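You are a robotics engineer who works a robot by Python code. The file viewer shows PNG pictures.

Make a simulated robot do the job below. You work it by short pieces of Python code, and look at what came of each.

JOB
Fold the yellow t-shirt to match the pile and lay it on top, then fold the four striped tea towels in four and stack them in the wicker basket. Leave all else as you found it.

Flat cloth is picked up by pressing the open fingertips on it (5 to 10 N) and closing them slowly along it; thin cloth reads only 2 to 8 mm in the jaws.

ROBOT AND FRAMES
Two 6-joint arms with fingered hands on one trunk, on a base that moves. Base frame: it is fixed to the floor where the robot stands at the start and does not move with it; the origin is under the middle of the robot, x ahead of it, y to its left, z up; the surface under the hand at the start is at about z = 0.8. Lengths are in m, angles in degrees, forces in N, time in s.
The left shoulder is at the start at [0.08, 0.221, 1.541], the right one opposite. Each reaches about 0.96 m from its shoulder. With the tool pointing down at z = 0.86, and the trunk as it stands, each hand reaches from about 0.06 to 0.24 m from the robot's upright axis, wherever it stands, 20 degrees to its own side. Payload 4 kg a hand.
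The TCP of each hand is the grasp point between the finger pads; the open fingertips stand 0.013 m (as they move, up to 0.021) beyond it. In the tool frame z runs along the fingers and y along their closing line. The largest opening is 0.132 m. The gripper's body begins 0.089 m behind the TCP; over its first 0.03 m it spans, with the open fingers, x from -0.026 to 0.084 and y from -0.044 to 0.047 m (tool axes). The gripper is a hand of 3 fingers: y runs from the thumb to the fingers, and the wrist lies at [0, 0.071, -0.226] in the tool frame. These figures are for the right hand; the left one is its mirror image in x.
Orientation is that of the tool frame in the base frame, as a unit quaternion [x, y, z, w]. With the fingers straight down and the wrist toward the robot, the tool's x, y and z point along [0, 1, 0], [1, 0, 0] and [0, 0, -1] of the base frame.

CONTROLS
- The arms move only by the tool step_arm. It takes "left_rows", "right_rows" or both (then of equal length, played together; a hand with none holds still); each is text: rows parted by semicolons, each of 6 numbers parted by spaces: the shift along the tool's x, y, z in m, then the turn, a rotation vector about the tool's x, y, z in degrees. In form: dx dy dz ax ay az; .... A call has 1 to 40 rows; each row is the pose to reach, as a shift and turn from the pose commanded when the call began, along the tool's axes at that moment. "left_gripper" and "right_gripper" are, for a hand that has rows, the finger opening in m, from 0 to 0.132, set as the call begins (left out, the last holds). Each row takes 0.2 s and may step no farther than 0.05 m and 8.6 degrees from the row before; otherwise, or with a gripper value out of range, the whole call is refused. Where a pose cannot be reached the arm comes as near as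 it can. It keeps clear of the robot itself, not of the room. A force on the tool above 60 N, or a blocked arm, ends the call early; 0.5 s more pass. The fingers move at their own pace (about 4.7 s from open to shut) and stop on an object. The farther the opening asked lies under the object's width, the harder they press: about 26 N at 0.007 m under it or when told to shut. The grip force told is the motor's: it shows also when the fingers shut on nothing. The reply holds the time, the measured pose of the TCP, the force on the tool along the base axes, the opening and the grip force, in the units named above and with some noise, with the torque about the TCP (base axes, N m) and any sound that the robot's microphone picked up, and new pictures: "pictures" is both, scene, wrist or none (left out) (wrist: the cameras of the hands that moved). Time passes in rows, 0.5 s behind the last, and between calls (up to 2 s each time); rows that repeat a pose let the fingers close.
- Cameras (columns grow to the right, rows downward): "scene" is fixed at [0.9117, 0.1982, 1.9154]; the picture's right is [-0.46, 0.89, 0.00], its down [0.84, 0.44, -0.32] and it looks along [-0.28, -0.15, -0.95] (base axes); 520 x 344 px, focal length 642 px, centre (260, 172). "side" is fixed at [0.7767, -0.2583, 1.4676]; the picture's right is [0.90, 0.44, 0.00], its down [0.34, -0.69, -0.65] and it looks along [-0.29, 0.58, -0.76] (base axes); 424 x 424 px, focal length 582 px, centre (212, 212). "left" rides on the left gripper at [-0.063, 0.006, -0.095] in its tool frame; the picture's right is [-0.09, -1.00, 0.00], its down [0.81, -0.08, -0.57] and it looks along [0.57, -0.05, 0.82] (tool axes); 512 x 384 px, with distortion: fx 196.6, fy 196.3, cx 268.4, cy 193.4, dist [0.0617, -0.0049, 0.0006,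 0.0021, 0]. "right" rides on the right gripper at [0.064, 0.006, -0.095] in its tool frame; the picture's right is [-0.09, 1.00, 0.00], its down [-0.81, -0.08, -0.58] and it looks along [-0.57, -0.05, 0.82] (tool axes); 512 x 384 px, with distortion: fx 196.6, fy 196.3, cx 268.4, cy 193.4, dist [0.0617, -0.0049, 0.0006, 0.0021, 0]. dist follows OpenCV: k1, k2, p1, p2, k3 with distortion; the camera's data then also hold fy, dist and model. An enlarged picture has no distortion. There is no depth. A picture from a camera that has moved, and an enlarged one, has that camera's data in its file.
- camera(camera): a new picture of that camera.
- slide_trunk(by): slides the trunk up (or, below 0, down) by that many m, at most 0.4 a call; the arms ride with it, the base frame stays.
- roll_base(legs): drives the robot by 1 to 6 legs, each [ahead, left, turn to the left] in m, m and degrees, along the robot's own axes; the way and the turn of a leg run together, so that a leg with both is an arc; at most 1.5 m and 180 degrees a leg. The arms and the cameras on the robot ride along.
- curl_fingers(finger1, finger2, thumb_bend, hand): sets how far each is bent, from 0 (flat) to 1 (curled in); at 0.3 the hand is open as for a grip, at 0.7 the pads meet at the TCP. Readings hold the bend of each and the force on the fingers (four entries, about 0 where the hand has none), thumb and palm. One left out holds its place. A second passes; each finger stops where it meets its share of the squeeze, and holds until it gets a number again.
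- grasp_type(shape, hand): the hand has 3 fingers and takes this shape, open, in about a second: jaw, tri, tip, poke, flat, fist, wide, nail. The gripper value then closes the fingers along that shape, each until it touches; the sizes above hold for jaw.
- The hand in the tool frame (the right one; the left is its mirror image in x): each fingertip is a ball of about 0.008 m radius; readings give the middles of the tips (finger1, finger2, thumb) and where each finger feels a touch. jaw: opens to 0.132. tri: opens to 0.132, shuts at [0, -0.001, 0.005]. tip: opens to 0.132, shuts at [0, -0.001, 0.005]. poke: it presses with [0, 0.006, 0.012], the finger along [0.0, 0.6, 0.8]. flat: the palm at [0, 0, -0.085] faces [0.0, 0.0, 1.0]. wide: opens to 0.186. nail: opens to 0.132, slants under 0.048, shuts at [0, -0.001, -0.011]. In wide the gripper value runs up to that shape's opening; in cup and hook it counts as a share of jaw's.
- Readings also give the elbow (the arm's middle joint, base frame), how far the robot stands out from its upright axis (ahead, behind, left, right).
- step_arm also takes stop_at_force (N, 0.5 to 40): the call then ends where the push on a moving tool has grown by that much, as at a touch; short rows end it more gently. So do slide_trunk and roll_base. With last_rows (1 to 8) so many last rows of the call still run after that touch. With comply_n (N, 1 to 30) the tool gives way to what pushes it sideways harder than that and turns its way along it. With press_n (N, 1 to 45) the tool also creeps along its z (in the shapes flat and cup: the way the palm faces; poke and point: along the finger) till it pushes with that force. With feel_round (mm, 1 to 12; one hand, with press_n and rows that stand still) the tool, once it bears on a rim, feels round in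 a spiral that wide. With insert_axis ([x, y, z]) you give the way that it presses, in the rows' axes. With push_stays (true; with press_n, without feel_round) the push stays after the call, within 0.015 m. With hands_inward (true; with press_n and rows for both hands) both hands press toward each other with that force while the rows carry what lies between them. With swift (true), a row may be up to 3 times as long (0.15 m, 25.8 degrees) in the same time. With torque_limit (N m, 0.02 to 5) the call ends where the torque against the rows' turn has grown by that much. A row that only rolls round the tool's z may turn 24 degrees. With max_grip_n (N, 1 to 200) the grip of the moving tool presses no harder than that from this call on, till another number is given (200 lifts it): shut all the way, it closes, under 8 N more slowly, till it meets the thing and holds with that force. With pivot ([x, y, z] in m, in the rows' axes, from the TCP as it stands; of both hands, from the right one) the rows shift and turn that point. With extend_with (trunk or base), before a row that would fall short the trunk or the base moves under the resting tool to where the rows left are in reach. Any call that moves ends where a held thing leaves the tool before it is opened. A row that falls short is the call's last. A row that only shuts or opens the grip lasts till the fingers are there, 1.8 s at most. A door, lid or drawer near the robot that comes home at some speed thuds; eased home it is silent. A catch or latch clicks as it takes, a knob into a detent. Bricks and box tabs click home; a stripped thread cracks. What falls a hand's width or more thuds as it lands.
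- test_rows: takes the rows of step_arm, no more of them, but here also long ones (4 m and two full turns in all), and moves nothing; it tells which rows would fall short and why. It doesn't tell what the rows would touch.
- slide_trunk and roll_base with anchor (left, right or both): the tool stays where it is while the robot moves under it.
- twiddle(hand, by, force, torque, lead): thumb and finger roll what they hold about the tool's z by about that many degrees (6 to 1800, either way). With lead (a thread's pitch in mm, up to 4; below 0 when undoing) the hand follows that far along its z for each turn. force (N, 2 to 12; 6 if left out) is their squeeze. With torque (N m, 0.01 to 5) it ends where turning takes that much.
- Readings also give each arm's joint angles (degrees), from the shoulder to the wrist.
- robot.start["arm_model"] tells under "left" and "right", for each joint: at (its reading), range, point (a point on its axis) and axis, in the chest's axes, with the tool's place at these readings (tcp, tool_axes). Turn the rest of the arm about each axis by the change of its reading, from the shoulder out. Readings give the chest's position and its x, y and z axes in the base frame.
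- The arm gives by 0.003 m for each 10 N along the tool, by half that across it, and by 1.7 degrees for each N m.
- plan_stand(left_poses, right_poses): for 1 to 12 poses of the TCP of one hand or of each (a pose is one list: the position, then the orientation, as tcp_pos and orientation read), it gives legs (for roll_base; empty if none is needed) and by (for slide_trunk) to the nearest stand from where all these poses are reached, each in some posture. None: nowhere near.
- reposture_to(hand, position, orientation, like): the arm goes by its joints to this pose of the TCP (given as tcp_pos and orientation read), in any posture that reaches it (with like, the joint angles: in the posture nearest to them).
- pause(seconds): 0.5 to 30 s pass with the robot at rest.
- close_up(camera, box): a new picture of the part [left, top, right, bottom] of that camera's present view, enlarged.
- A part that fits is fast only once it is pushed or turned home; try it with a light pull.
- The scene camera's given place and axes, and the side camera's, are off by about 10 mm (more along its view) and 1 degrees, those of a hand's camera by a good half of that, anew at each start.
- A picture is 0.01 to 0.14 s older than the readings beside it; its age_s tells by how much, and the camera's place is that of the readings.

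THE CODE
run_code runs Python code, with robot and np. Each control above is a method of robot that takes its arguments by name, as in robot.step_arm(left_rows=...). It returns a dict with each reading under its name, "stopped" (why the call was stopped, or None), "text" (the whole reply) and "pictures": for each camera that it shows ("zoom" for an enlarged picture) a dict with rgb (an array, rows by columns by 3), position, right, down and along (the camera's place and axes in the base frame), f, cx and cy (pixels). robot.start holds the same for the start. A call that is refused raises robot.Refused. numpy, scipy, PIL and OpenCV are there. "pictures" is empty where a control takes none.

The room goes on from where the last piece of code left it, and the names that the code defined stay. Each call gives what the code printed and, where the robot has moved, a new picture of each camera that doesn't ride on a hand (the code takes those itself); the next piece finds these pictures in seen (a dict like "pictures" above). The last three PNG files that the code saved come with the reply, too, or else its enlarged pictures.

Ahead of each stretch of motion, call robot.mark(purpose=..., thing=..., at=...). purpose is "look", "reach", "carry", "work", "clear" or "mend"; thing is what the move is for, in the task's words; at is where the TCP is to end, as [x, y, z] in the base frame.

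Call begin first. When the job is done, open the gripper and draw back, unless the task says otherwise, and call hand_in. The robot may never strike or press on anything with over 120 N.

Request:
begin()

```text
The code runs in /workdir/runs/start0.
time: 0.0
left_tcp_pos: [0.5591, 0.3888, 0.8986]
left_orientation: [0.708, 0.706, 0.0, 0.0]
left_ft_force: [0.0, 0.0, 0.0]
left_torque: [0.0, 0.0, 0.0]
left_width: 0.1319
left_grip_force: 0.1
left_shape: jaw
left_bend: [0.3, 0.3, 0.3]
left_finger forces: [0.1, 0.1, 0.0, 0.0, 0.0, 0.0]
left_fingertips: [[-0.0117, 0.0741, 0.0052], [0.0121, 0.0741, 0.0055], [-0.0003, -0.0748, 0.0035]]
left_joint angles: [17.0, 36.9, 0.0, 36.0, -11.7, -111.0, -17.6]
left_elbow: [0.324, 0.296, 1.263]
right_tcp_pos: [0.5565, -0.1088, 0.8988]
right_orientation: [0.707, 0.707, 0.0, 0.0]
right_ft_force: [0.0, 0.0, 0.0]
right_torque: [0.0, 0.0, 0.0]
right_width: 0.1319
right_grip_force: 0.1
right_shape: jaw
right_bend: [0.3, 0.3, 0.3]
right_finger forces: [0.1, 0.1, 0.1, 0.1, 0.1, 0.0]
right_fingertips: [[0.0115, 0.0739, 0.0049], [-0.0117, 0.0741, 0.0047], [0.0002, -0.0751, 0.0039]]
right_joint angles: [-11.6, 32.1, 0.0, 44.5, 8.2, -115.6, 12.5]
right_elbow: [0.307, -0.174, 1.243]
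trunk travel left (down, up): [-0.793, 0.047]
robot x, y, heading: [-0.0002, -0.0008, -0.1]
stands out: [0.69, 0.29, 0.44, 0.3]
chest position: [0.0051, 0.0012, 1.5406]
chest axes: [[1.0, 0.0, -0.0033], [0.0, 1.0, -0.0008], [0.0033, 0.0008, 1.0]]
at 0 s; pictures: scene, side
```

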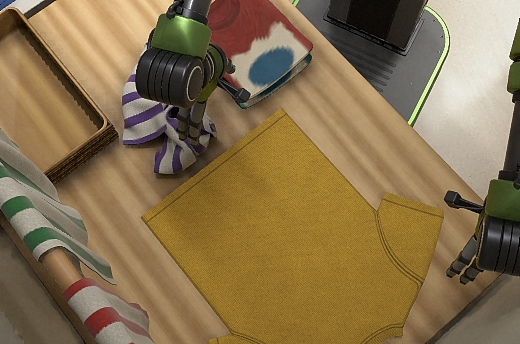

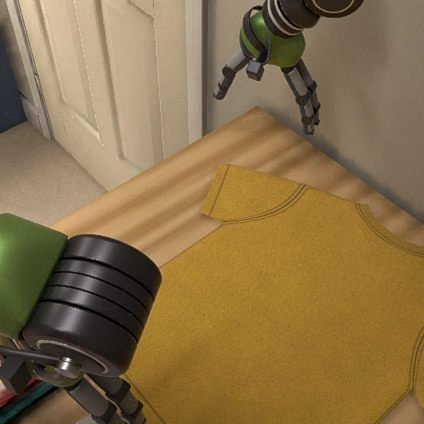

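```python
from PIL import Image
import cv2, json
print(robot.start.keys())
for k,v in robot.start.items():
    if k not in ('pictures','text'): print(k, v)
P={}
for c in ['scene','side','left','right']:
    r=robot.camera(camera=c)
    p=r['pictures'][c]; P[c]=p
    print(c,{k:v for k,v in p.items() if k!='rgb'})
def save(rgb,name,s=2):
    im=Image.fromarray(np.asarray(rgb).astype(np.uint8)); im=im.resize((int(im.width*s),int(im.height*s)),Image.LANCZOS); im.save(name)
save(P['scene']['rgb'],'scene.png',2.5)
save(P['left']['rgb'],'left.png',2)
save(P['right']['rgb'],'right.png',2)
```

```text
dict_keys(['stopped', 'text', 'time', 'left_tcp_pos', 'left_orientation', 'left_ft_force', 'left_torque', 'left_width', 'left_grip_force', 'left_shape', 'left_bend', 'left_finger forces', 'left_fingertips', 'left_joint angles', 'left_elbow', 'right_tcp_pos', 'right_orientation', 'right_ft_force', 'right_torque', 'right_width', 'right_grip_force', 'right_shape', 'right_bend', 'right_finger forces', 'right_fingertips', 'right_joint angles', 'right_elbow', 'trunk travel left (down, up)', 'robot x, y, heading', 'stands out', 'chest position', 'chest axes', 'pictures', 'arm_model'])
stopped None
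time 0.0
left_tcp_pos [0.5591, 0.3888, 0.8986]
left_orientation [0.708, 0.706, 0.0, 0.0]
left_ft_force [0.0, 0.0, 0.0]
left_torque [0.0, 0.0, 0.0]
left_width 0.1319
left_grip_force 0.1
left_shape jaw
left_bend [0.3, 0.3, 0.3]
left_finger forces [0.1, 0.1, 0.0, 0.0, 0.0, 0.0]
left_fingertips [[-0.0117, 0.0741, 0.0052], [0.0121, 0.0741, 0.0055], [-0.0003, -0.0748, 0.0035]]
left_joint angles [17.0, 36.9, 0.0, 36.0, -11.7, -111.0, -17.6]
left_elbow [0.324, 0.296, 1.263]
right_tcp_pos [0.5565, -0.1088, 0.8988]
right_orientation [0.707, 0.707, 0.0, 0.0]
right_ft_force [0.0, 0.0, 0.0]
right_torque [0.0, 0.0, 0.0]
right_width 0.1319
right_grip_force 0.1
right_shape jaw
right_bend [0.3, 0.3, 0.3]
right_finger forces [0.1, 0.1, 0.1, 0.1, 0.1, 0.0]
right_fingertips [[0.0115, 0.0739, 0.0049], [-0.0117, 0.0741, 0.0047], [0.0002, -0.0751, 0.0039]]
right_joint angles [-11.6, 32.1, 0.0, 44.5, 8.2, -115.6, 12.5]
right_elbow [0.307, -0.174, 1.243]
trunk travel left (down, up) [-0.793, 0.047]
robot x, y, heading [-0.0002, -0.0008, -0.1]
stands out [0.69, 0.29, 0.44, 0.3]
chest position [0.0051, 0.0012, 1.5406]
chest axes [[1.0, 0.0, -0.0033], [0.0, 1.0, -0.0008], [0.0033, 0.0008, 1.0]]
arm_model {'left': {'at': [17.02, 36.87, 0.0, 36.04, -11.67, -111.05, -17.57], 'range': [[-107.0, 107.0], [-66.0, 124.0], [0.0, 0.0], [2.0, 147.0], [-164.0, 164.0], [-115.0, 115.0], [-172.0, 172.0]], 'point': [[0.0746, 0.2195, 0.1042], [0.0749, 0.2196, 0.0006], [0.1398, 0.2395, -0.0892], [0.32, 0.2946, -0.2758], [0.4096, 0.322, -0.3439], [0.6224, 0.3871, -0.4115], [0.5777, 0.3872, -0.4654]], 'axis': [[-0.0033, -0.0008, 1.0], [0.2927, -0.9562, 0.0002], [0.0, 0.0, 0.0], [0.2927, -0.9562, 0.0002], [-0.915, -0.28, 0.2906], [0.2304, -0.9537, -0.1934], [0.6378, -0.0021, 0.7702]], 'slides': [False, False, False, False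, False, False, False], 'tcp': [0.5531, 0.3874, -0.6376], 'tool_axes': [[0.0022, 1.0, 0.0009], [1.0, -0.0022, 0.0065], [0.0065, 0.0009, -1.0]]}, 'right': {'at': [-11.57, 32.06, 0.0, 44.46, 8.2, -115.58, 12.5], 'range': [[-107.0, 107.0], [-66.0, 124.0], [0.0, 0.0], [2.0, 147.0], [-164.0, 164.0], [-115.0, 115.0], [-172.0, 172.0]], 'point': [[0.0746, -0.2221, 0.1038], [0.0749, -0.222, 0.0002], [0.1338, -0.21, -0.0949], [0.3024, -0.1754, -0.2967], [0.3982, -0.1558, -0.3587], [0.62, -0.1104, -0.4122], [0.5753, -0.1104, -0.466]], 'axis': [[0.0033, 0.0008, -1.0], [0.2006, -0.9797, -0.0001], [0.0, 0.0, 0.0], [0.2006, -0.9797, -0.0001], [0.9535, 0.1952, -0.2297], [0.1664, -0.9762, -0.1388], [-0.6384, 0.0006, -0.7697]], 'slides': [False, False, False, False, False, False, False], 'tcp': [0.5506, -0.1102, -0.6382], 'tool_axes': [[0.0002, 1.0, 0.0007], [1.0, -0.0002, 0.0057], [0.0057, 0.0007, -1.0]]}}
scene {'position': array([0.9117, 0.1982, 1.9154]), 'right': array([-0.4619,  0.8869,  0.    ]), 'down': array([ 0.8408,  0.4379, -0.3184]), 'along': array([-0.2824, -0.1471, -0.948 ]), 'f': 641.9, 'cx': 260.0, 'cy': 172.0, 'age_s': 0.041}
side {'position': array([ 0.7767, -0.2583,  1.4676]), 'right': array([0.8969, 0.4422, 0.    ]), 'down': array([ 0.3377, -0.685 , -0.6455]), 'along': array([-0.2854,  0.579 , -0.7637]), 'f': 582.5, 'cx': 212.0, 'cy': 212.0, 'age_s': 0.032}
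left {'position': array([0.5645, 0.3255, 0.9936]), 'right': array([-0.9959, -0.0906,  0.0011]), 'down': array([-0.0735,  0.815 ,  0.5747]), 'along': array([-0.0529,  0.5723, -0.8184]), 'f': 196.6, 'cx': 268.4, 'cy': 193.4, 'fy': 196.3, 'dist': array([ 0.0617, -0.0049,  0.0006,  0.0021,  0.    ]), 'model': 'radial', 'age_s': 0.047}
right {'position': array([ 0.5619, -0.0458,  0.9941]), 'right': array([ 0.9957, -0.0932, -0.0016]), 'down': array([-0.0753, -0.8138,  0.5762]), 'along': array([-0.0549, -0.5736, -0.8173]), 'f': 196.6, 'cx': 268.4, 'cy': 193.4, 'fy': 196.3, 'dist': array([ 0.0617, -0.0049,  0.0006,  0.0021,  0.    ]), 'model': 'radial', 'age_s': 0.022}
at 0 s; pictures: scene.png, left.png, right.png
```

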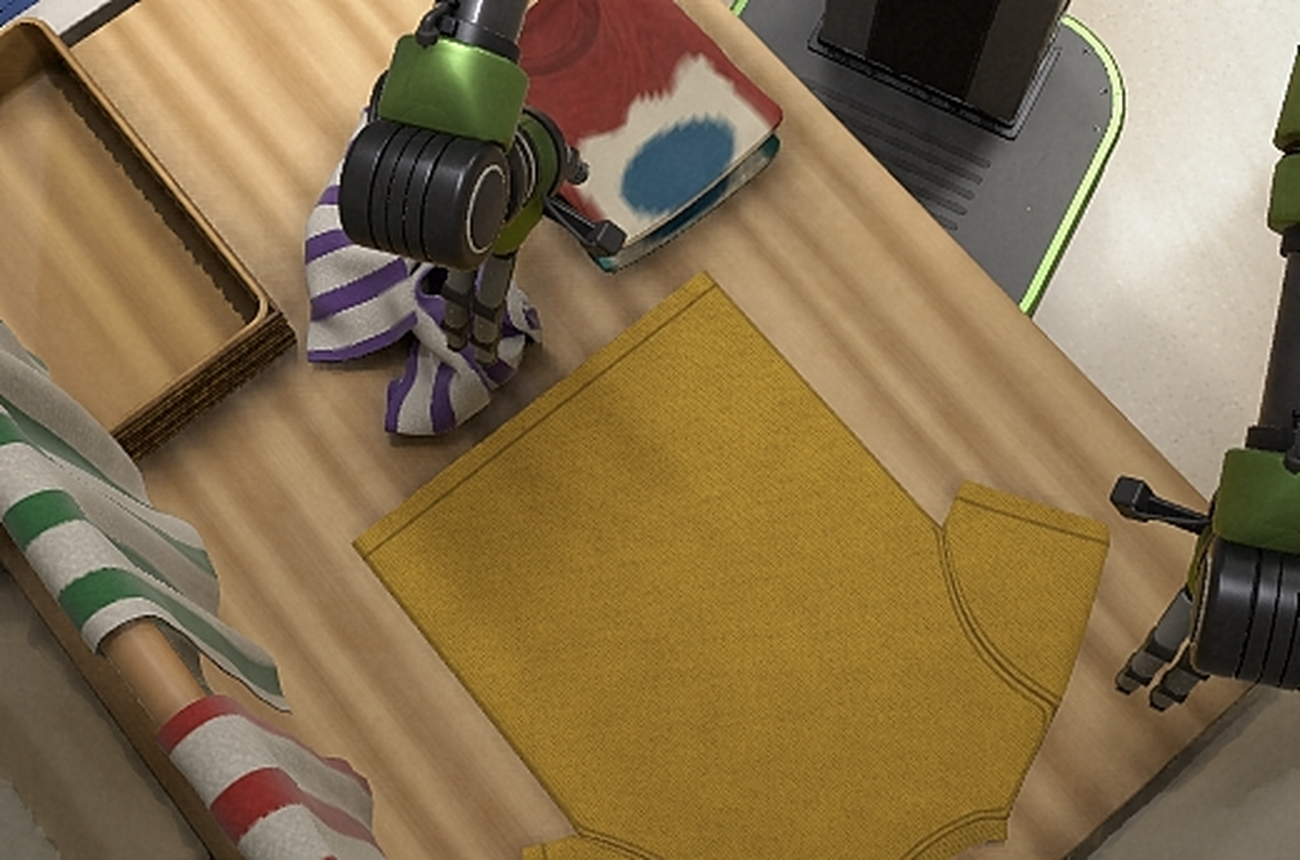

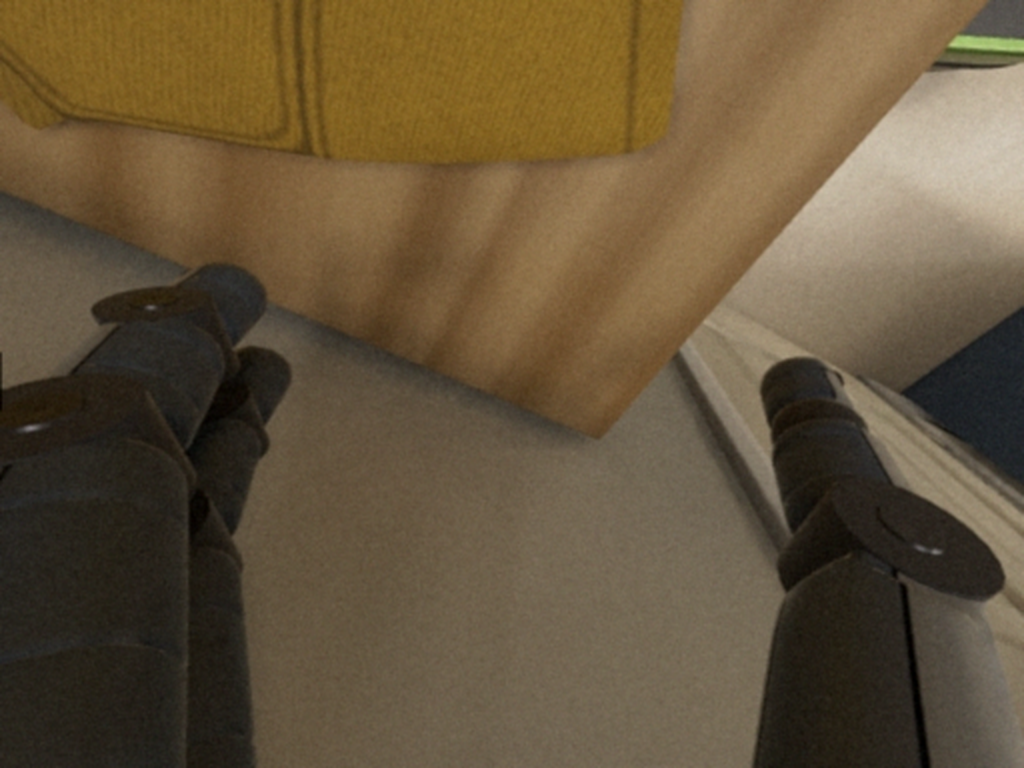

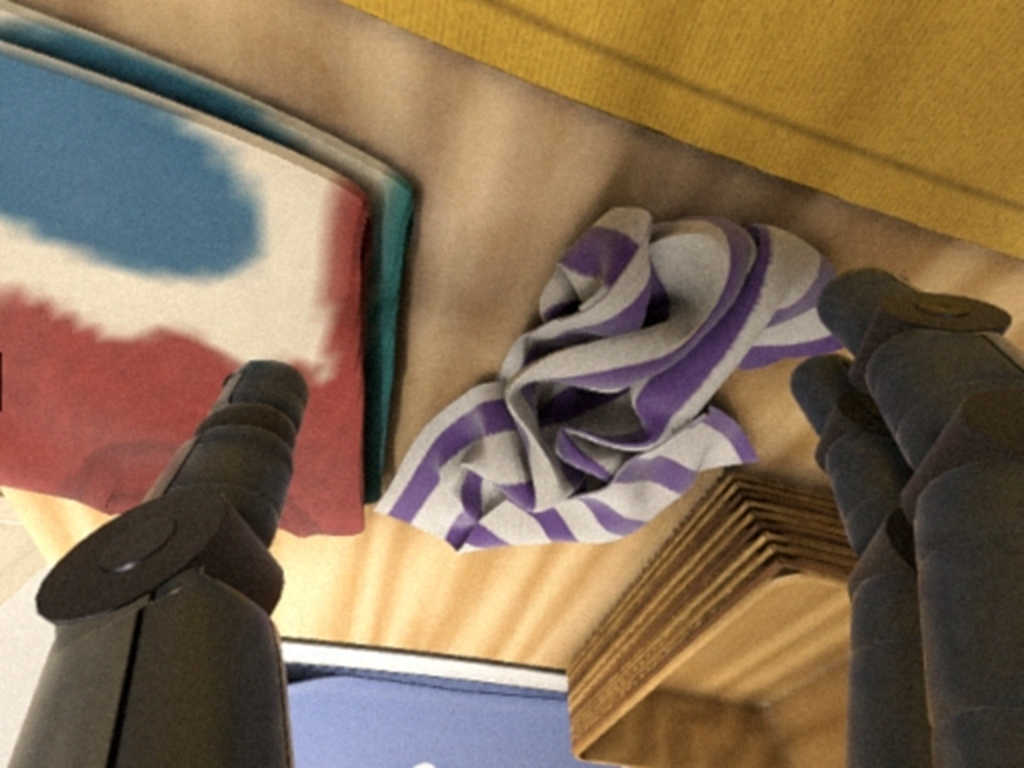

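```python
from PIL import ImageDraw
def ray(p,u,v):
    if 'dist' in p and p.get('dist') is not None:
        K=np.array([[p['f'],0,p['cx']],[0,p.get('fy',p['f']),p['cy']],[0,0,1]])
        x,y=cv2.undistortPoints(np.array([[[u,v]]],float),K,np.array(p['dist']))[0,0]
    else:
        x=(u-p['cx'])/p['f']; y=(v-p['cy'])/p['f']
    d=np.array(p['along'])+x*np.array(p['right'])+y*np.array(p['down'])
    return np.array(p['position']),d/np.linalg.norm(d)
def onz(p,u,v,z=0.8):
    o,d=ray(p,u,v); return o+d*(z-o[2])/d[2]
def proj(p,X):
    X=np.asarray(X,float); d=X-np.array(p['position'])
    zc=d@np.array(p['along']); x=d@np.array(p['right'])/zc; y=d@np.array(p['down'])/zc
    if 'dist' in p and p.get('dist') is not None:
        k1,k2,p1,p2,k3=p['dist']; r2=x*x+y*y
        rad=1+k1*r2+k2*r2**2+k3*r2**3
        x,y=x*rad+2*p1*x*y+p2*(r2+2*x*x), y*rad+p1*(r2+2*y*y)+2*p2*x*y
        bad=(r2>4.5)
    else: bad=False
    u=p['f']*x+p['cx']; v=p.get('fy',p['f'])*y+p['cy']
    u=np.where((zc<=0)|bad,-1e4,u)
    return np.stack([u,v],-1)
def ortho(p,name,z=0.8,xr=(0.1,1.1),yr=(-0.7,0.7),res=0.00125,grid=0.1,marks=[]):
    # picture: up = +x, left = +y
    xs=np.arange(xr[1],xr[0],-res); ys=np.arange(yr[1],yr[0],-res)
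    X,Y=np.meshgrid(xs,ys,indexing='ij')
    uv=proj(p,np.stack([X,Y,np.full_like(X,z)],-1)).astype(np.float32)
    im=cv2.remap(np.asarray(p['rgb']).astype(np.uint8),uv[...,0]-0.5*0,uv[...,1]-0.5*0,cv2.INTER_CUBIC)
    im=Image.fromarray(im); dr=ImageDraw.Draw(im,'RGBA')
    if grid:
        for x in np.arange(np.ceil(xr[0]/grid)*grid,xr[1],grid):
            r=(xr[1]-x)/res; dr.line([(0,r),(im.width,r)],fill=(0,255,255,70)); dr.text((2,r+1),'x%.2f'%x,fill=(0,255,255,255))
        for y in np.arange(np.ceil(yr[0]/grid)*grid,yr[1],grid):
            c=(yr[1]-y)/res; dr.line([(c,0),(c,im.height)],fill=(0,255,255,70)); dr.text((c+2,2),'y%.2f'%y,fill=(0,255,255,255))
    for m in marks:
        r=(xr[1]-m[0])/res; c=(yr[1]-m[1])/res; dr.ellipse([c-4,r-4,c+4,r+4],outline=(255,0,255,255),width=2)
    if name: im.save(name)
    return im
ortho(P['scene'],'o_scene.png',xr=(0.1,1.2))
ortho(P['side'],'o_side.png',xr=(0.1,1.2))
save(P['side']['rgb'],'side.png',2.2)
```

```text
at 0 s; pictures: o_scene.png, o_side.png, side.png
```

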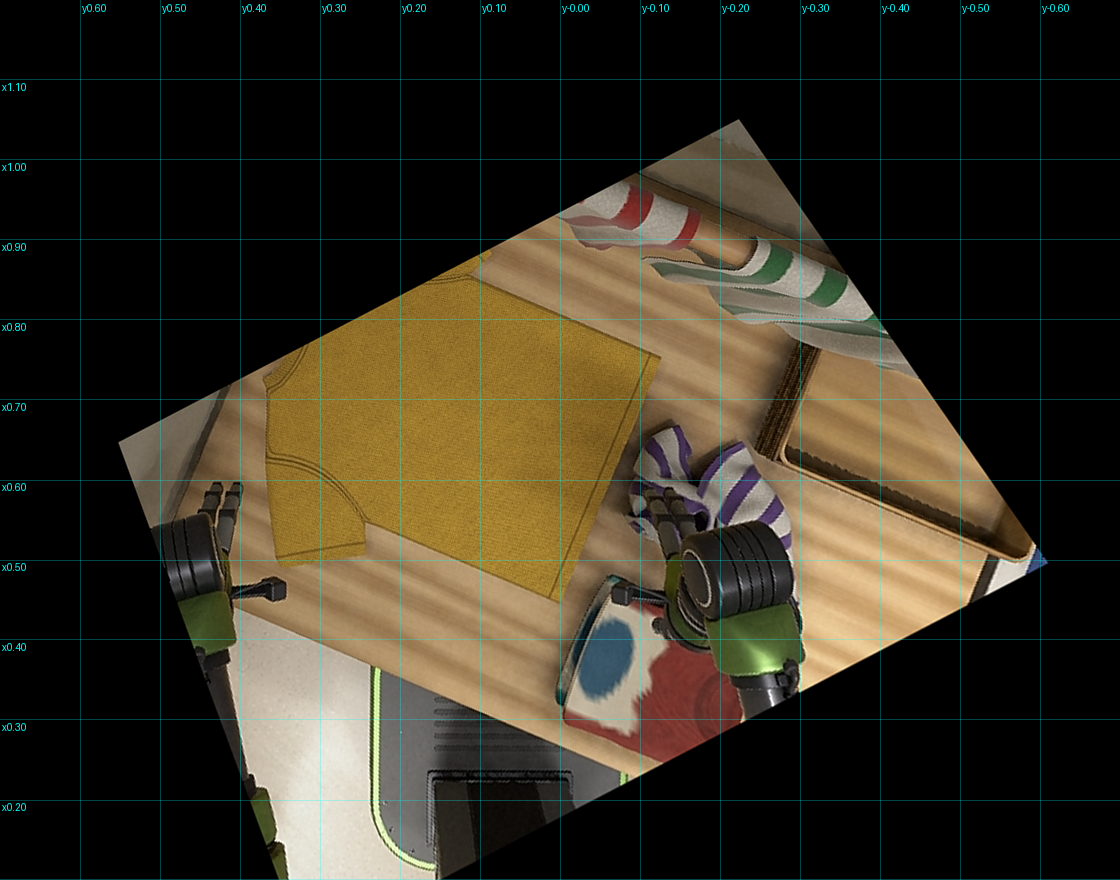

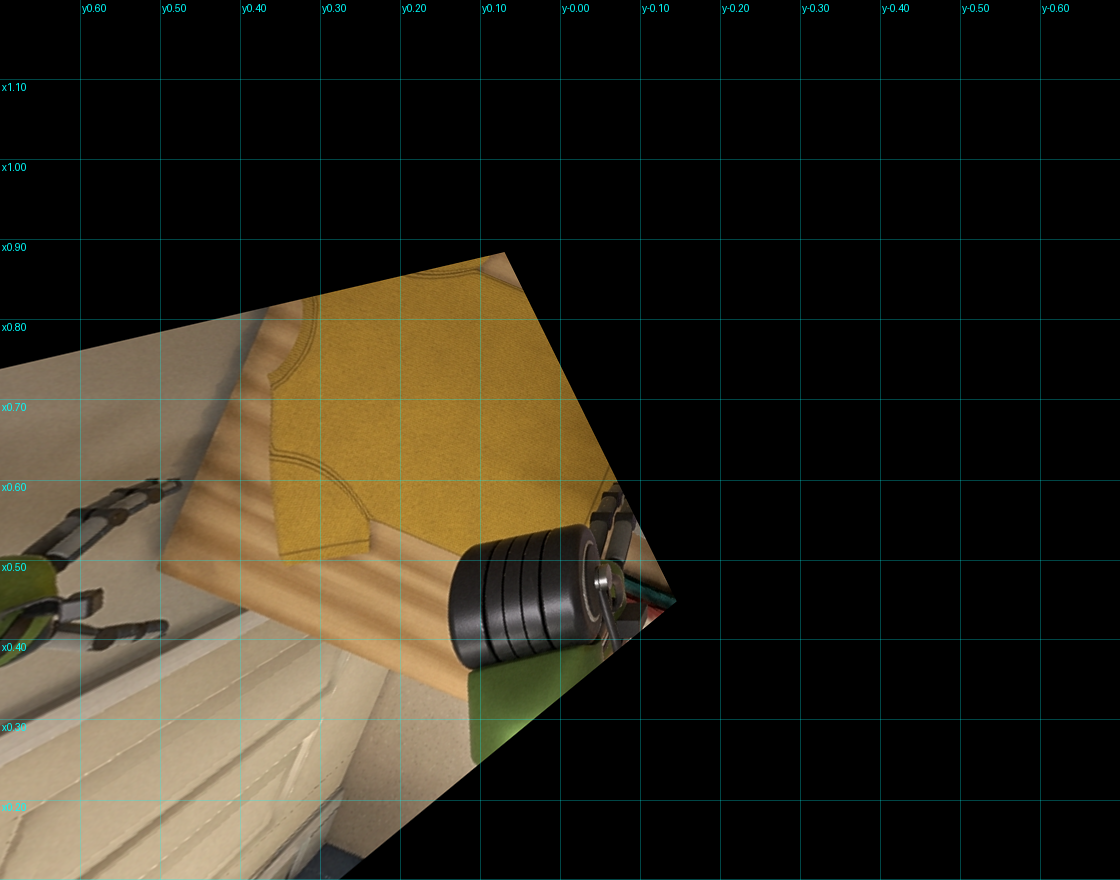

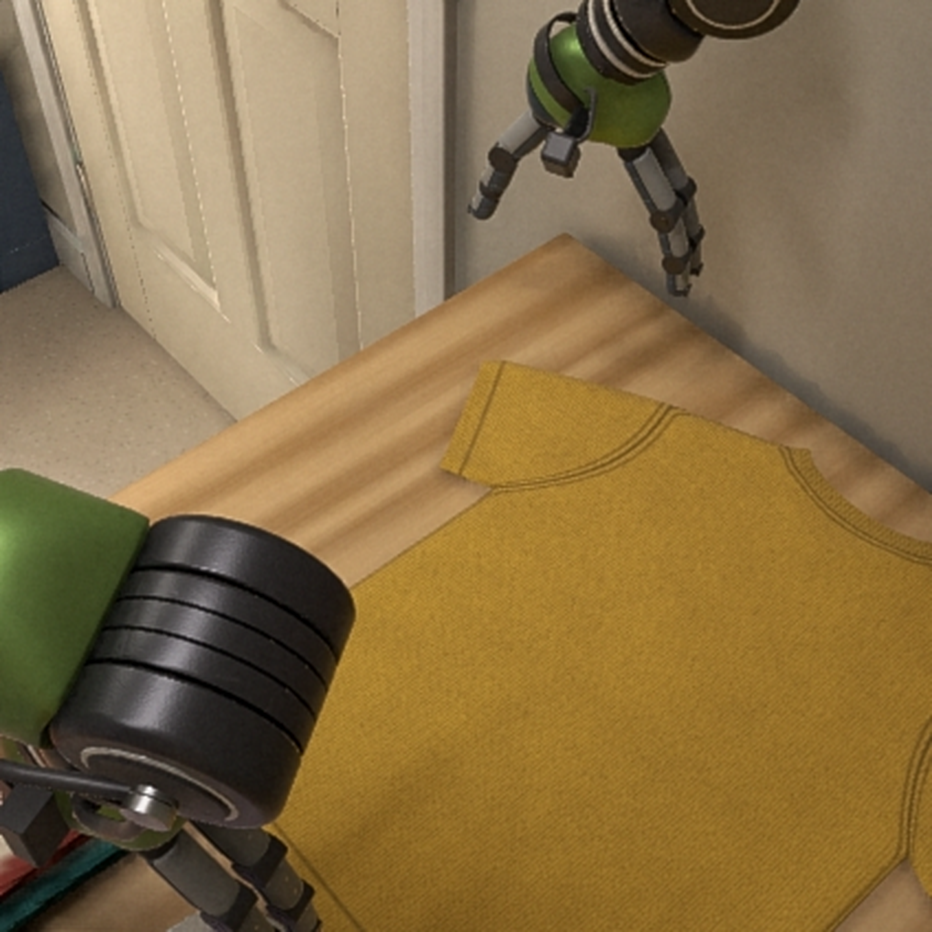

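```python
def zoom(cam,box,name=None,s=1):
    r=robot.close_up(camera=cam,box=box); p=r['pictures']['zoom']
    if name: save(p['rgb'],name,s)
    return p
z1=zoom('scene',[170,0,340,120],'z1.png',2)
z2=zoom('scene',[0,110,200,344],'z2.png',2)
z3=zoom('side',[300,150,424,300],'z3.png',2)
print(z1['rgb'].shape,z2['rgb'].shape,z3['rgb'].shape)
```

```text
(344, 520, 3) (344, 520, 3) (424, 424, 3)
at 0 s; pictures: z1.png, z2.png, z3.png
```

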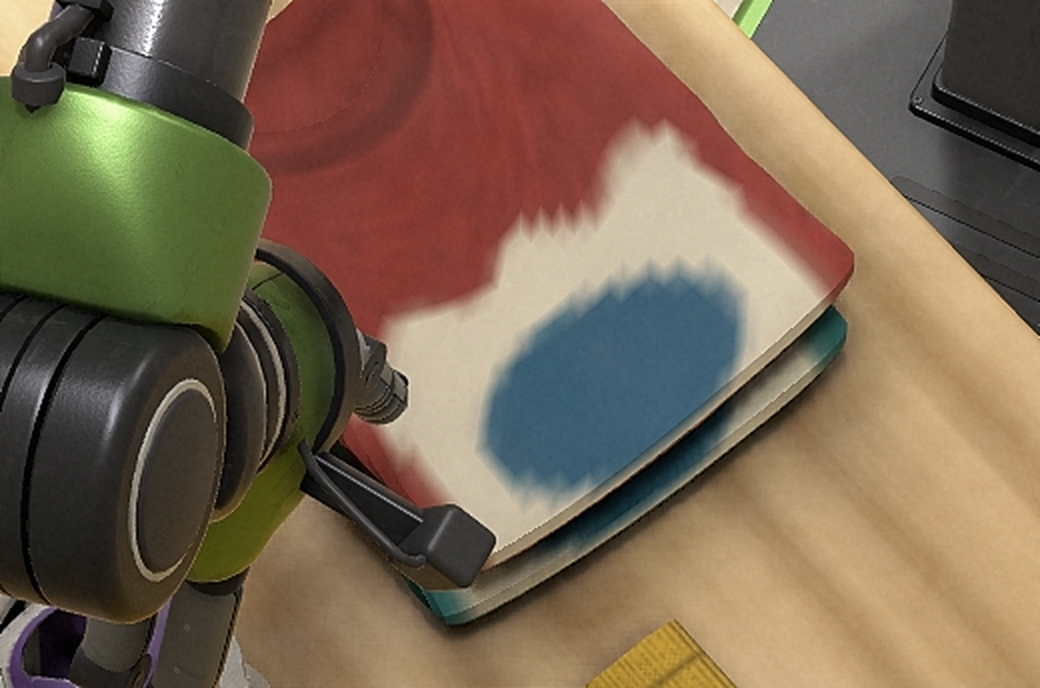

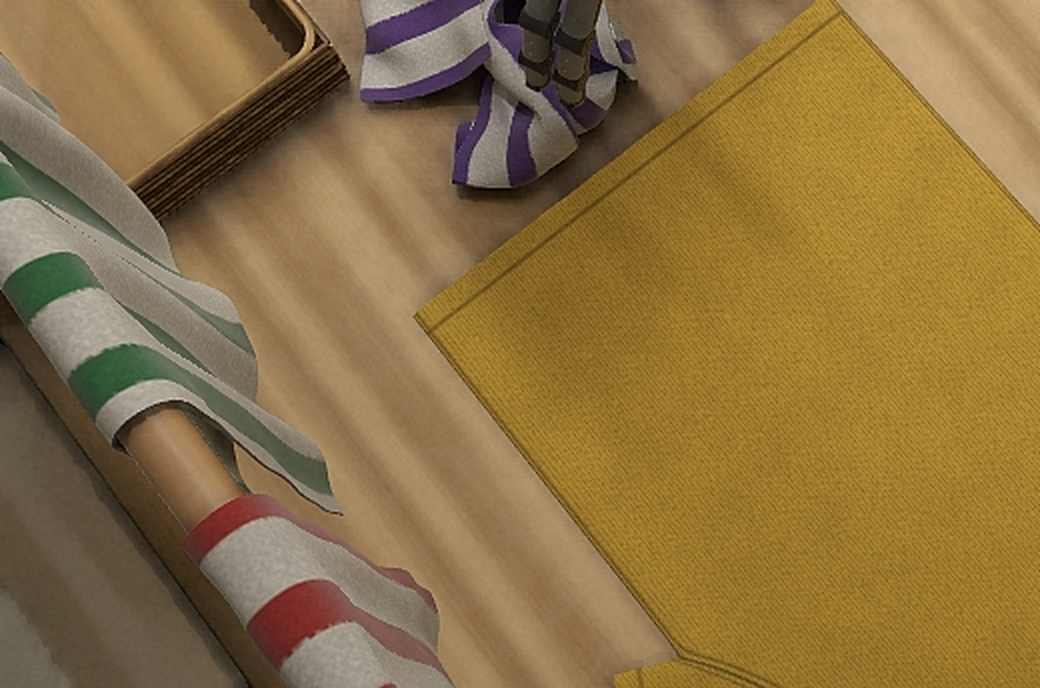

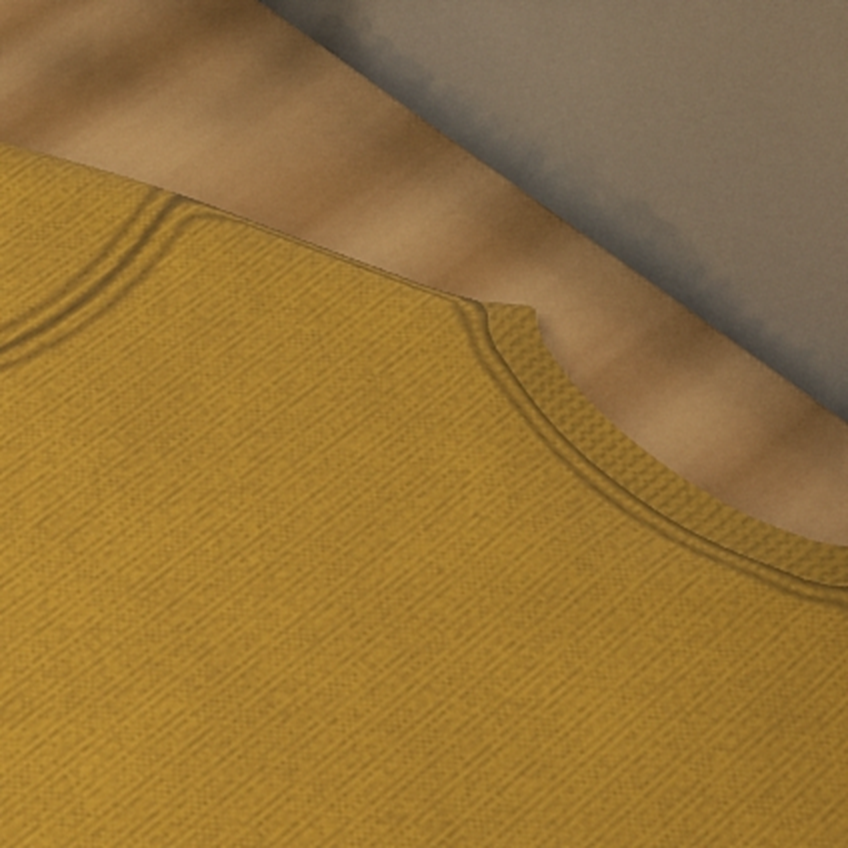

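```python
import time
from scipy.spatial.transform import Rotation as Rot, Slerp
from scipy.optimize import least_squares
AM=robot.start['arm_model']
def fk_chest(h,q):
    m=AM[h]; R=np.eye(3); t=np.zeros(3); pts=[]
    for i in range(7):
        a=np.array(m['axis'][i],float); p=np.array(m['point'][i])
        pts.append(R@p+t)
        if np.linalg.norm(a)<0.5: continue
        a/=np.linalg.norm(a)
        Ri=Rot.from_rotvec(a*np.radians(q[i]-m['at'][i])).as_matrix()
        t=R@(p-Ri@p)+t; R=R@Ri
    return R@np.array(m['tcp'])+t, R@np.array(m['tool_axes']).T, pts
S=P['scene']
for nm,uv in dict(edge1=(297,2),edge2=(480,193),left1=(425,343),left2=(500,275),hemN=(282,109),hemF=(141.5,217),armN=(377,211),slN1=(385,192),slN2=(443.5,210),shN=(424,281),col=(402,334),armF=(231,333)).items():
    print(nm,np.round(onz(S,*uv),3))
D=P['side']
for nm,uv in dict(corner=(257,106),edge=(52,225),left=(423,222),armN=(223,222),slN1=(200,212),slN2=(225,164),shN=(305,184),col=(367,204.5),armF=(412,390)).items():
    print(nm,np.round(onz(D,*uv),3))
for z in (0.15,0.25,0.35):
  print(z,[np.round(onz(S,*uv,z=z),3) for uv in [(324,17),(406,55),(424,22),(449,45),(410,123),(295,3)]])
print(np.array(robot.start['chest position'])+fk_chest('left',AM['left']['at'])[0])
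```

```text
edge1 [ 0.225 -0.076  0.8  ]
edge2 [0.431 0.397 0.8  ]
left1 [0.72  0.412 0.8  ]
left2 [0.554 0.483 0.8  ]
hemN [0.448 0.004 0.8  ]
hemF [ 0.753 -0.124  0.8  ]
armN [0.548 0.246 0.8  ]
slN1 [0.509 0.244 0.8  ]
slN2 [0.491 0.351 0.8  ]
shN [0.625 0.369 0.8  ]
col [0.725 0.371 0.8  ]
armF [0.857 0.114 0.8  ]
corner [0.49  0.504 0.8  ]
edge [0.327 0.121 0.8  ]
left [0.816 0.368 0.8  ]
armN [0.55  0.238 0.8  ]
slN1 [0.511 0.24  0.8  ]
slN2 [0.501 0.348 0.8  ]
shN [0.632 0.364 0.8  ]
col [0.732 0.365 0.8  ]
armF [0.864 0.104 0.8  ]
0.15 [array([-0.165, -0.135,  0.15 ]), array([-0.161,  0.148,  0.15 ]), array([-0.295,  0.152,  0.15 ]), array([-0.255,  0.253,  0.15 ]), array([0.043, 0.249, 0.15 ]), array([-0.169, -0.239,  0.15 ])]
0.25 [array([-0.104, -0.116,  0.25 ]), array([-0.1  ,  0.151,  0.25 ]), array([-0.226,  0.155,  0.25 ]), array([-0.189,  0.25 ,  0.25 ]), array([0.092, 0.246, 0.25 ]), array([-0.108, -0.214,  0.25 ])]
0.35 [array([-0.043, -0.097,  0.35 ]), array([-0.039,  0.154,  0.35 ]), array([-0.158,  0.157,  0.35 ]), array([-0.123,  0.247,  0.35 ]), array([0.141, 0.243, 0.35 ]), array([-0.046, -0.19 ,  0.35 ])]
[0.5582 0.3886 0.903 ]
at 0 s; pictures: none, as the robot has not moved
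```

```python
TH=np.radians(-23.2)
U=np.array([np.cos(TH),np.sin(TH),0]); V=np.array([-np.sin(TH),np.cos(TH),0]); Z=np.array([0,0,1.])
RT=np.stack([U,V,Z],1)   # table->base
def B(u,v,z): return RT@np.array([u,v,z],float)
def T(X): return np.asarray(X)@RT
R0=np.array([[0,1,0],[1,0,0],[0,0,-1.]]).T
def ori(psi,tilt=0,tdir=0):
    """tool y at angle psi (deg, table frame); fingers lean by tilt toward direction tdir (deg, table frame). returns base-frame matrix"""
    R=Rot.from_euler('z',psi,degrees=True).as_matrix()@R0
    ax=np.array([np.sin(np.radians(tdir)),-np.cos(np.radians(tdir)),0])
    R=Rot.from_rotvec(ax*np.radians(tilt)).as_matrix()@R
    return RT@R
print(np.round(RT.T@ori(0,20,0),2))
IDX=[0,1,3,4,5,6]
def chest_of(stand):
    u,v,hd,zc=stand
    Rc=RT@Rot.from_euler('z',hd,degrees=True).as_matrix()
    return B(u,v,zc)+Rc@np.array([0.005,0.001,0]),Rc
def ik(h,pos,R,stand,q0=None):
    c,Rc=chest_of(stand)
    p=Rc.T@(pos-c); Rl=Rc.T@R
    rng=np.array(AM[h]['range'])[IDX]
    def full(x):
        q=np.zeros(7); q[IDX]=x; return q
    def f(x):
        t,Rt,_=fk_chest(h,full(x))
        return np.r_[(t-p)*100,Rot.from_matrix(Rt@Rl.T).as_rotvec()*20]
    x0=np.array(AM[h]['at'] if q0 is None else q0,float)[IDX]
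    x0=np.clip(x0,rng[:,0]+.1,rng[:,1]-.1)
    s=least_squares(f,x0,bounds=(rng[:,0],rng[:,1]),max_nfev=60)
    q=full(s.x); pts=[T(c+Rc@k) for k in fk_chest(h,q)[2]]
    return q,np.linalg.norm(s.fun),pts
def ikpath(h,poses,stand,q0=None):
    out=[]
    for p,R in poses:
        q0,e,pts=ik(h,p,R,stand,q0); out.append((q0,e,pts))
    return out
np.set_printoptions(suppress=True,precision=3,linewidth=170)
for zc in (1.54,1.42,1.3):
  st=(0.08,0.28,0,zc)
  print('zc',zc)
  for h,v in (('left',0.5),('right',0.2)):
    sg=-1 if h=='left' else 1
    for psi,tilt in ((0,0),(0,20),(45*sg,0),(90*sg,0),(-90*sg,0),(135*sg,0),(-135*sg,0)):
      s=''
      for u in (0.33,0.42,0.55,0.66,0.74,0.82):
        q=None
        for k in (0.5,1): q,e,pts=ik(h,B(u,v,0.812),ori(psi*k,tilt),st,q)
        s+=' %5.1f(%4d,%4d,%4d)'%(e,q[3],q[5],q[6])
      print(h,psi,tilt,s)
```

```text
[[ 0.    0.94  0.34]
 [ 1.    0.   -0.  ]
 [ 0.    0.34 -0.94]]
zc 1.54
left 0 0    0.0(  90,-113,   0)   0.0(  78,-114,   0)   0.0(  49,-108,   0)   2.7(  12, -88,   0)   7.0(  12, -82,   0)  11.7(  12, -76,   0)
left 0 20    0.0( 100, -91,   0)   0.0(  92, -95,   0)   0.0(  73, -95,   0)   0.0(  43, -87,   0)   2.5(  12, -70,   0)   7.3(  12, -64,   0)
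left -45 0    0.0(  92,-107, -31)   0.0(  81,-107, -36)   0.0(  55,-102, -36)   1.8(  12, -82, -30)   6.1(  12, -76, -30)  10.7(  12, -70, -29)
left -90 0    0.0(  96, -89, -60)   0.0(  87, -87, -68)   0.0(  66, -83, -71)   0.4(   2, -63, -54)   3.7(  12, -60, -58)   8.4(  12, -54, -57)
left 90 0    0.0(  96, -88,  60)   0.0(  87, -87,  68)   0.0(  66, -83,  71)   0.4(   2, -63,  54)   3.7(  12, -60,  58)   8.4(  12, -54,  57)
left -135 0    0.0( 100, -59, -90)   0.0(  93, -56,-102)   0.0(  76, -55,-109)   3.4(   2, -39, -82)   0.9(  12, -36, -88)   5.9(  12, -30, -85)
left 135 0    0.0( 100, -58,  91)   0.0(  93, -56, 103)   0.0(  76, -55, 109)   3.4(   2, -39,  82)   0.9(  12, -36,  88)   5.9(  12, -30,  85)
right 0 0    0.0(  86,-109,  31)   0.0(  74,-111,  23)   0.0(  42,-104,  16)   3.6(  12, -86,  10)   7.9(  12, -80,   9)  12.5(  12, -75,   8)
right 0 20    0.0(  96, -89,  39)   0.0(  87, -93,  28)   0.0(  68, -93,  19)   0.0(  33, -83,  14)   3.4(  12, -68,  11)   8.3(  12, -63,   9)
right 45 0    0.0(  84,-114,  -4)   0.0(  73,-113, -13)   0.0(  43,-103, -20)   3.3(  12, -84, -20)   7.5(  12, -78, -21)  12.0(  12, -72, -22)
right 90 0    0.0(  87,-106, -38)   0.0(  78,-101, -49)   0.0(  55, -91, -55)   1.4(  12, -72, -48)   5.5(  12, -65, -49)  10.0(  12, -58, -49)
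right -90 0    0.0(  96, -61,  94)   0.0(  87, -68,  91)   0.0(  67, -70,  86)   0.4(   2, -54,  63)   3.8(  12, -52,  66)   8.6(  12, -47,  64)
right 135 0    0.0(  92, -85, -69)   0.0(  85, -76, -81)   0.0(  68, -67, -91)   0.0(  39, -56, -88)   2.7(  12, -43, -77)   7.4(  12, -36, -76)
right -135 0    0.0(  98, -29, 165)   0.0(  92, -37, 144)   0.0(  75, -42, 134)   3.2(   2, -27,  96)   1.3(  12, -26, 101)   6.3(  12, -22,  95)
zc 1.42
left 0 0   17.9(   2,-114,   0)  14.1(   2,-114,   0)   7.8(   2,-109,   0)   1.6(  32,-114,   0)   2.3(  12,-100,   0)   6.9(  12, -92,   0)
left 0 20    0.0( 123,-109,   0)   0.0( 115,-114,   0)   0.6(  97,-114,   0)   0.0(  75,-112,   0)   0.0(  50,-103,   0)   2.0(  12, -81,   0)
left -45 0    2.7( 118,-114, -42)   3.4( 108,-114, -46)   2.9(  86,-114, -48)   0.0(  54,-114, -44)   1.2(  12, -94, -35)   5.9(  12, -86, -34)
left -90 0    0.0( 120,-104, -71)   0.0( 111,-103, -80)   0.0(  92,-100, -85)   0.0(  69, -94, -83)   1.3(   2, -73, -64)   3.2(  12, -69, -66)
left 90 0    0.0( 120,-103,  72)   0.0( 111,-102,  80)   0.0(  92,-100,  85)   0.0(  69, -94,  83)   1.4(   2, -72,  64)   3.2(  12, -68,  67)
left -135 0    0.0( 124, -72,-103)   0.0( 117, -71,-115)   0.0( 101, -72,-122)   0.0(  81, -68,-122)   4.6(   2, -49,-101)   0.1(  12, -44,-103)
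left 135 0    0.0( 124, -71, 104)   0.0( 117, -71, 116)   0.0( 101, -71, 122)   0.0(  81, -68, 123)   4.6(   2, -49, 101)   0.1(  12, -44, 103)
right 0 0    3.7( 113,-114,  41)   5.3( 104,-114,  32)   5.4(  79,-114,  23)   0.3(  36,-114,  14)   3.1(  12, -98,  11)   7.7(  12, -90,   9)
right 0 20    0.0( 119,-107,  44)   0.0( 110,-113,  32)   0.0(  92,-114,  22)   0.0(  70,-109,  17)   0.0(  43, -99,  13)   2.9(  12, -80,  10)
right 45 0    5.8( 113,-114,  -5)   6.1( 104,-114, -19)   4.9(  79,-114, -28)   0.0(  41,-114, -28)   2.7(  12, -95, -25)   7.2(  12, -87, -25)
right 90 0    2.5( 113,-114, -49)   1.1( 103,-114, -61)   0.0(  83,-110, -69)   0.0(  57,-100, -69)   0.4(  12, -81, -58)   4.9(  12, -72, -58)
right -90 0    0.0( 120, -75, 107)   0.0( 111, -83, 104)   0.0(  92, -87, 100)   0.0(  69, -84,  95)   1.4(   2, -64,  74)   3.2(  12, -61,  75)
right 135 0    0.0( 116,-100, -81)   0.0( 109, -91, -94)   0.0(  93, -83,-105)   0.0(  73, -76,-107)   2.7(   2, -55, -87)   1.8(  12, -50, -91)
right -135 0    0.0( 122, -47, 169)   0.0( 115, -55, 153)   0.0(  99, -61, 145)   0.0(  80, -59, 140)   4.4(   2, -39, 116)   0.4(  12, -36, 116)
zc 1.3
left 0 0   26.3(   2,-114,   0)  21.8(   2,-114,   0)  13.8(   2,-114,   0)   6.2(   2,-114,   0)   1.1(   2,-111,   0)   3.6(  12,-108,   0)
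left 0 20    3.0( 144,-114,   0)   4.9( 136,-114,   0)   6.1( 119,-114,   0)   5.5(  98,-114,   0)   3.6(  74,-114,   0)   0.0(  41,-110,   0)
left -45 0   26.0(   2,-114, -46)  21.4(   2,-114, -46)  13.6(   2,-114, -43)   6.9(   2,-112, -39)   2.2(   2,-104, -38)   2.5(  12,-101, -40)
left -90 0   26.9(   2,-114, -66)  22.7(   2,-114, -70)  15.9(   2,-106, -74)   9.8(   2, -96, -75)   0.0(  66,-102, -91)   0.3(   2, -78, -72)
left 90 0   26.9(   2,-114,  66)  22.7(   2,-114,  70)  15.9(   2,-106,  74)   9.8(   2, -96,  75)   0.0(  66,-102,  91)   0.3(   2, -78,  72)
left -135 0    0.0( 144, -87,-116)   0.0( 136, -89,-127)   0.0( 118, -89,-133)   0.0(  99, -85,-133)   0.0(  81, -79,-131)   3.6(   2, -55,-111)
left 135 0   29.8(   2,-109,  83)  26.1(   2, -97, 103)  19.4(   2, -85, 113)   0.0(  99, -85, 133)   0.0(  81, -79, 131)   3.6(   2, -55, 111)
right 0 0    8.2( 136,-114,  51)  10.3( 127,-114,  39)  12.0(   2,-114,  20)   4.9(   2,-114,  14)   0.3(  12,-114,  13)   4.4(  12,-106,  11)
right 0 20    3.0( 139,-114,  50)   4.7( 131,-114,  36)   5.7( 114,-114,  25)   4.9(  92,-114,  19)   2.6(  66,-114,  16)   0.0(  31,-105,  12)
right 45 0   10.4( 137,-114,  -7)  19.6(   2,-114, -20)  12.0(   2,-114, -25)   5.1(   2,-114, -26)   0.6(   2,-106, -27)   3.9(  12,-102, -29)
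right 90 0    7.0( 136,-114, -61)  19.5(   2,-114, -56)  13.2(   2,-112, -60)   7.5(   2,-101, -63)   3.1(   2, -92, -63)   1.3(  12, -87, -66)
right -90 0    0.0( 139, -92, 119)   0.0( 129, -99, 117)   0.0( 109,-102, 113)   0.0(  87, -99, 108)   0.0(  66, -93, 102)   0.3(   2, -71,  81)
right 135 0    0.2( 135,-114, -95)   0.0( 127,-107,-108)  16.6(   2, -92, -95)   0.0(  91, -92,-119)   0.0(  73, -84,-117)   1.9(   2, -60, -98)
right -135 0    0.0( 142, -67, 171)   0.0( 134, -75, 159)   0.0( 117, -80, 152)   0.0(  97, -77, 148)   0.0(  79, -72, 144)   3.4(   2, -47, 125)
at 0 s; pictures: none, as the robot has not moved
```

```python
def ik(h,pos,R,stand,q0=None):
    c,Rc=chest_of(stand)
    p=Rc.T@(pos-c); Rl=Rc.T@R
    rng=np.array(AM[h]['range'])[IDX].copy(); rng[2,0]=13
    def full(x):
        q=np.zeros(7); q[IDX]=x; return q
    def f(x):
        t,Rt,_=fk_chest(h,full(x))
        return np.r_[(t-p)*100,Rot.from_matrix(Rt@Rl.T).as_rotvec()*20]
    x0=np.array(AM[h]['at'] if q0 is None else q0,float)[IDX]
    x0[2]=max(x0[2],60)
    x0=np.clip(x0,rng[:,0]+.1,rng[:,1]-.1)
    s=least_squares(f,x0,bounds=(rng[:,0],rng[:,1]),max_nfev=60,x_scale=10)
    q=full(s.x); pts=[T(c+Rc@k) for k in fk_chest(h,q)[2]]
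    return q,np.linalg.norm(s.fun),pts
ST={'last':robot.start}
CMD={}
def meas(h,r=None):
    r=r or ST['last']
    return np.array(r[h+'_tcp_pos'],float),Rot.from_quat(r[h+'_orientation']).as_matrix()
def cur(h):
    return CMD[h] if CMD.get(h) is not None else meas(h)
def stand_now():
    r=ST['last']; x,y,hd=r['robot x, y, heading']; t=T([x,y,0])
    return (t[0],t[1],hd-np.degrees(TH),r['chest position'][2])
def show(r,hands=('left','right')):
    s='t=%.1f stopped=%s stand=%s'%(r['time'],r['stopped'],np.round(stand_now(),3))
    for h in hands:
        p,R=meas(h,r); Rt=RT.T@R
        s+='\n %s uvz=%s psi=%.0f zax=%s F=%s w=%.4f g=%.1f q=%s ff=%s'%(h,np.round(T(p),4),np.degrees(np.arctan2(Rt[1,1],Rt[0,1])),np.round(Rt[:,2],2),np.round(T(r[h+'_ft_force']),1),r[h+'_width'],r[h+'_grip_force'],np.round(r[h+'_joint angles']).astype(int),r[h+'_finger forces'])
    for l in r['text'].split('\n'):
        if any(k in l.lower() for k in ('sound','short','heard','thud','bump','note','left the')): s+='\n  >> '+l
    print(s)
def upd(r,reset=True):
    ST['last']=r
    if reset: CMD.clear()
    return r
from scipy.interpolate import CubicSpline, PchipInterpolator
def dense(start,wps,n=400):
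    """smooth path through way points [(p,R),..] (base frame); param by way-point index"""
    ps=np.array([start[0]]+[w[0] for w in wps]); Rs=Rot.from_matrix([start[1]]+[w[1] for w in wps])
    return ps,Rs
def plan(paths,vmax=0.035,wmax=7.0,ease=True,nmin=2,linear=False):
    """paths: {hand:[(p,R),...]} with equal numbers of way points; returns {hand:[(p,R) per row]}"""
    hs=list(paths); K=len(paths[hs[0]]); D={h:dense(cur(h),paths[h]) for h in hs}
    seg=np.zeros(K)
    for h in hs:
        ps,Rs=D[h]
        for k in range(K):
            seg[k]=max(seg[k],np.linalg.norm(ps[k+1]-ps[k])/vmax,np.degrees((Rs[k+1]*Rs[k].inv()).magnitude())/wmax,1e-3)
    tk=np.r_[0,np.cumsum(seg)]
    n=max(nmin,int(np.ceil(tk[-1]+(2 if ease else 0))))
    while True:
        w=np.ones(n)
        if ease and n>=4: w[0]=w[-1]=0.35; w[1]=w[-2]=0.75
        ts=np.clip(np.cumsum(w)/w.sum()*tk[-1],0,tk[-1])
        out={}; ok=True
        for h in hs:
            ps,Rs=D[h]
            pp=np.stack([np.interp(ts,tk,ps[:,i]) for i in range(3)],1) if (linear or K==1) else PchipInterpolator(tk,ps)(ts)
            rr=Slerp(tk,Rs)(ts)
            out[h]=[(pp[i],rr[i].as_matrix()) for i in range(n)]
            al=[cur(h)]+out[h]
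            for a,b in zip(al[:-1],al[1:]):
                if np.linalg.norm(a[0]-b[0])>0.048 or np.degrees(Rot.from_matrix(a[1].T@b[1]).magnitude())>8.3: ok=False
        if ok: return out
        n+=1
def rows_of(h,poses,base=None):
    p0,R0_=base or cur(h)
    return '; '.join(' '.join('%.5f'%x for x in np.r_[R0_.T@(p-p0),np.degrees(Rot.from_matrix(R0_.T@R).as_rotvec())]) for p,R in poses)
def check(pl,stand=None,every=2,verbose=False):
    stand=stand or stand_now()
    for h,poses in pl.items():
        q=ST['last'][h+'_joint angles']; worst=0; W=[];Q=[]
        for i,(p,R) in enumerate(poses):
            if i%every and i!=len(poses)-1: continue
            q,e,pts=ik(h,p,R,stand,q); worst=max(worst,e); W.append(pts[5]);Q.append(q)
            if verbose or e>0.1: print('  ',h,i,np.round(T(p),3),'err %.2f'%e,np.round(q).astype(int))
        W=np.array(W);Q=np.array(Q)
        print(h,'rows',len(poses),'worst %.2f'%worst,'qend',np.round(q).astype(int),'wrist u max %.3f v %.3f..%.3f'%(W[:,0].max(),W[:,1].min(),W[:,1].max()),'|q5|max %d elbow %d..%d |q6|max %d'%(np.abs(Q[:,5]).max(),Q[:,3].min(),Q[:,3].max(),np.abs(Q[:,6]).max()))
def test(pl):
    r=robot.test_rows(**{h+'_rows':rows_of(h,p[:40]) for h,p in pl.items()}); print(r['text'])
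def run(pl,grip=None,hold=0,quiet=False,**kw):
    pl={h:list(p)+[p[-1]]*hold for h,p in pl.items()}
    n=len(next(iter(pl.values()))); r=None
    for i in range(0,n,40):
        a={h+'_rows':rows_of(h,p[i:i+40]) for h,p in pl.items()}
        if grip and i==0:
            for h,g in grip.items(): a[h+'_gripper']=g
        r=robot.step_arm(**a,**kw); ST['last']=r
        for h,p in pl.items():
            tgt=p[i:i+40][-1]; m=meas(h)
            good=np.linalg.norm(m[0]-tgt[0])<0.006 and np.degrees(Rot.from_matrix(m[1].T@tgt[1]).magnitude())<3
            CMD[h]=tgt if (good and not r['stopped'] and 'press_n' not in kw) else None
        if r['stopped']: break
    if not quiet: show(r,tuple(pl))
    return r
def W(u,v,z,psi,tilt=0,tdir=0): return (B(u,v,z),ori(psi,tilt,tdir))
def mark(purpose,thing,at): robot.mark(purpose=purpose,thing=thing,at=[float(round(x,3)) for x in at])
def cam(c):
    return robot.camera(camera=c)['pictures'][c]
def Wb(x,y,z,psi,tilt=0,tdir=0): return (np.array([x,y,z]),ori(psi+23.2,tilt,tdir+23.2))
pl=plan({'left':[Wb(0.53,0.33,1.0,-30,10),Wb(0.47,0.22,1.12,-90,25)],'right':[Wb(0.53,-0.13,1.0,30,10),Wb(0.47,-0.20,1.12,90,25)]})
check(pl); test(pl)
```

```text
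left 2 [0.359 0.549 0.947] err 2.34 [  14   24    0   64  -19 -115  -32]
   left 4 [0.358 0.522 0.988] err 3.10 [  11   14    0   86  -25 -115  -45]
   left 6 [0.356 0.495 1.021] err 2.65 [   7    8    0   99  -31 -115  -55]
   left 8 [0.354 0.468 1.051] err 1.73 [   2    5    0  108  -37 -115  -65]
   left 10 [0.351 0.441 1.078] err 0.46 [  -3    2    0  116  -42 -115  -74]
left rows 16 worst 3.10 qend [ -13   -6    0  130  -46 -105  -88] wrist u max 0.424 v 0.285..0.596 |q5|max 114 elbow 40..130 |q6|max 87
   right 0 [0.553 0.117 0.907] err 0.62 [ -12   33    0   43    7 -115   11]
   right 2 [0.547 0.107 0.947] err 4.42 [ -14   23    0   62   -1 -115    1]
   right 4 [0.541 0.094 0.988] err 5.89 [ -14   11    0   87  -11 -115  -15]
   right 6 [0.534 0.08  1.021] err 5.85 [ -15    6    0   99  -22 -115  -31]
   right 8 [0.528 0.063 1.051] err 4.93 [ -17    3    0  108  -32 -115  -46]
   right 10 [0.522 0.045 1.078] err 3.17 [ -18    1    0  115  -41 -115  -61]
   right 12 [0.516 0.024 1.101] err 0.76 [ -19    0    0  121  -47 -115  -74]
right rows 16 worst 5.89 qend [ -18   -5    0  129  -48 -107  -85] wrist u max 0.618 v 0.029..0.150 |q5|max 114 elbow 42..129 |q6|max 85
left hand would fall short: row 2, 3, 4, 5, 6, 7, 8, 9, 10, 11, 12, 13, 14, 15, 16 (row 2: joint 5 at its end (1 is at the shoulder); short by 0.014 m and 3.0 degrees; another posture of the arm reaches the last pose; with extend_with the robot looks for a place from which the rows are in reach)
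right hand would fall short: row 1, 2, 3, 4, 5, 6, 7, 8, 9, 10, 11, 12, 13, 14, 15, 16 (row 1: joint 5 at its end (1 is at the shoulder); short by 0.008 m and 2.0 degrees; another posture of the arm reaches the last pose; with extend_with the robot looks for a place from which the rows are in reach)
left fingertips at the last pose, as now bent (base frame): [[0.459, 0.145, 1.112], [0.481, 0.145, 1.122], [0.47, 0.294, 1.118]]
right fingertips at the last pose, as now bent (base frame): [[0.46, -0.127, 1.111], [0.481, -0.127, 1.122], [0.47, -0.276, 1.117]]
at 0 s; pictures: scene, side
```

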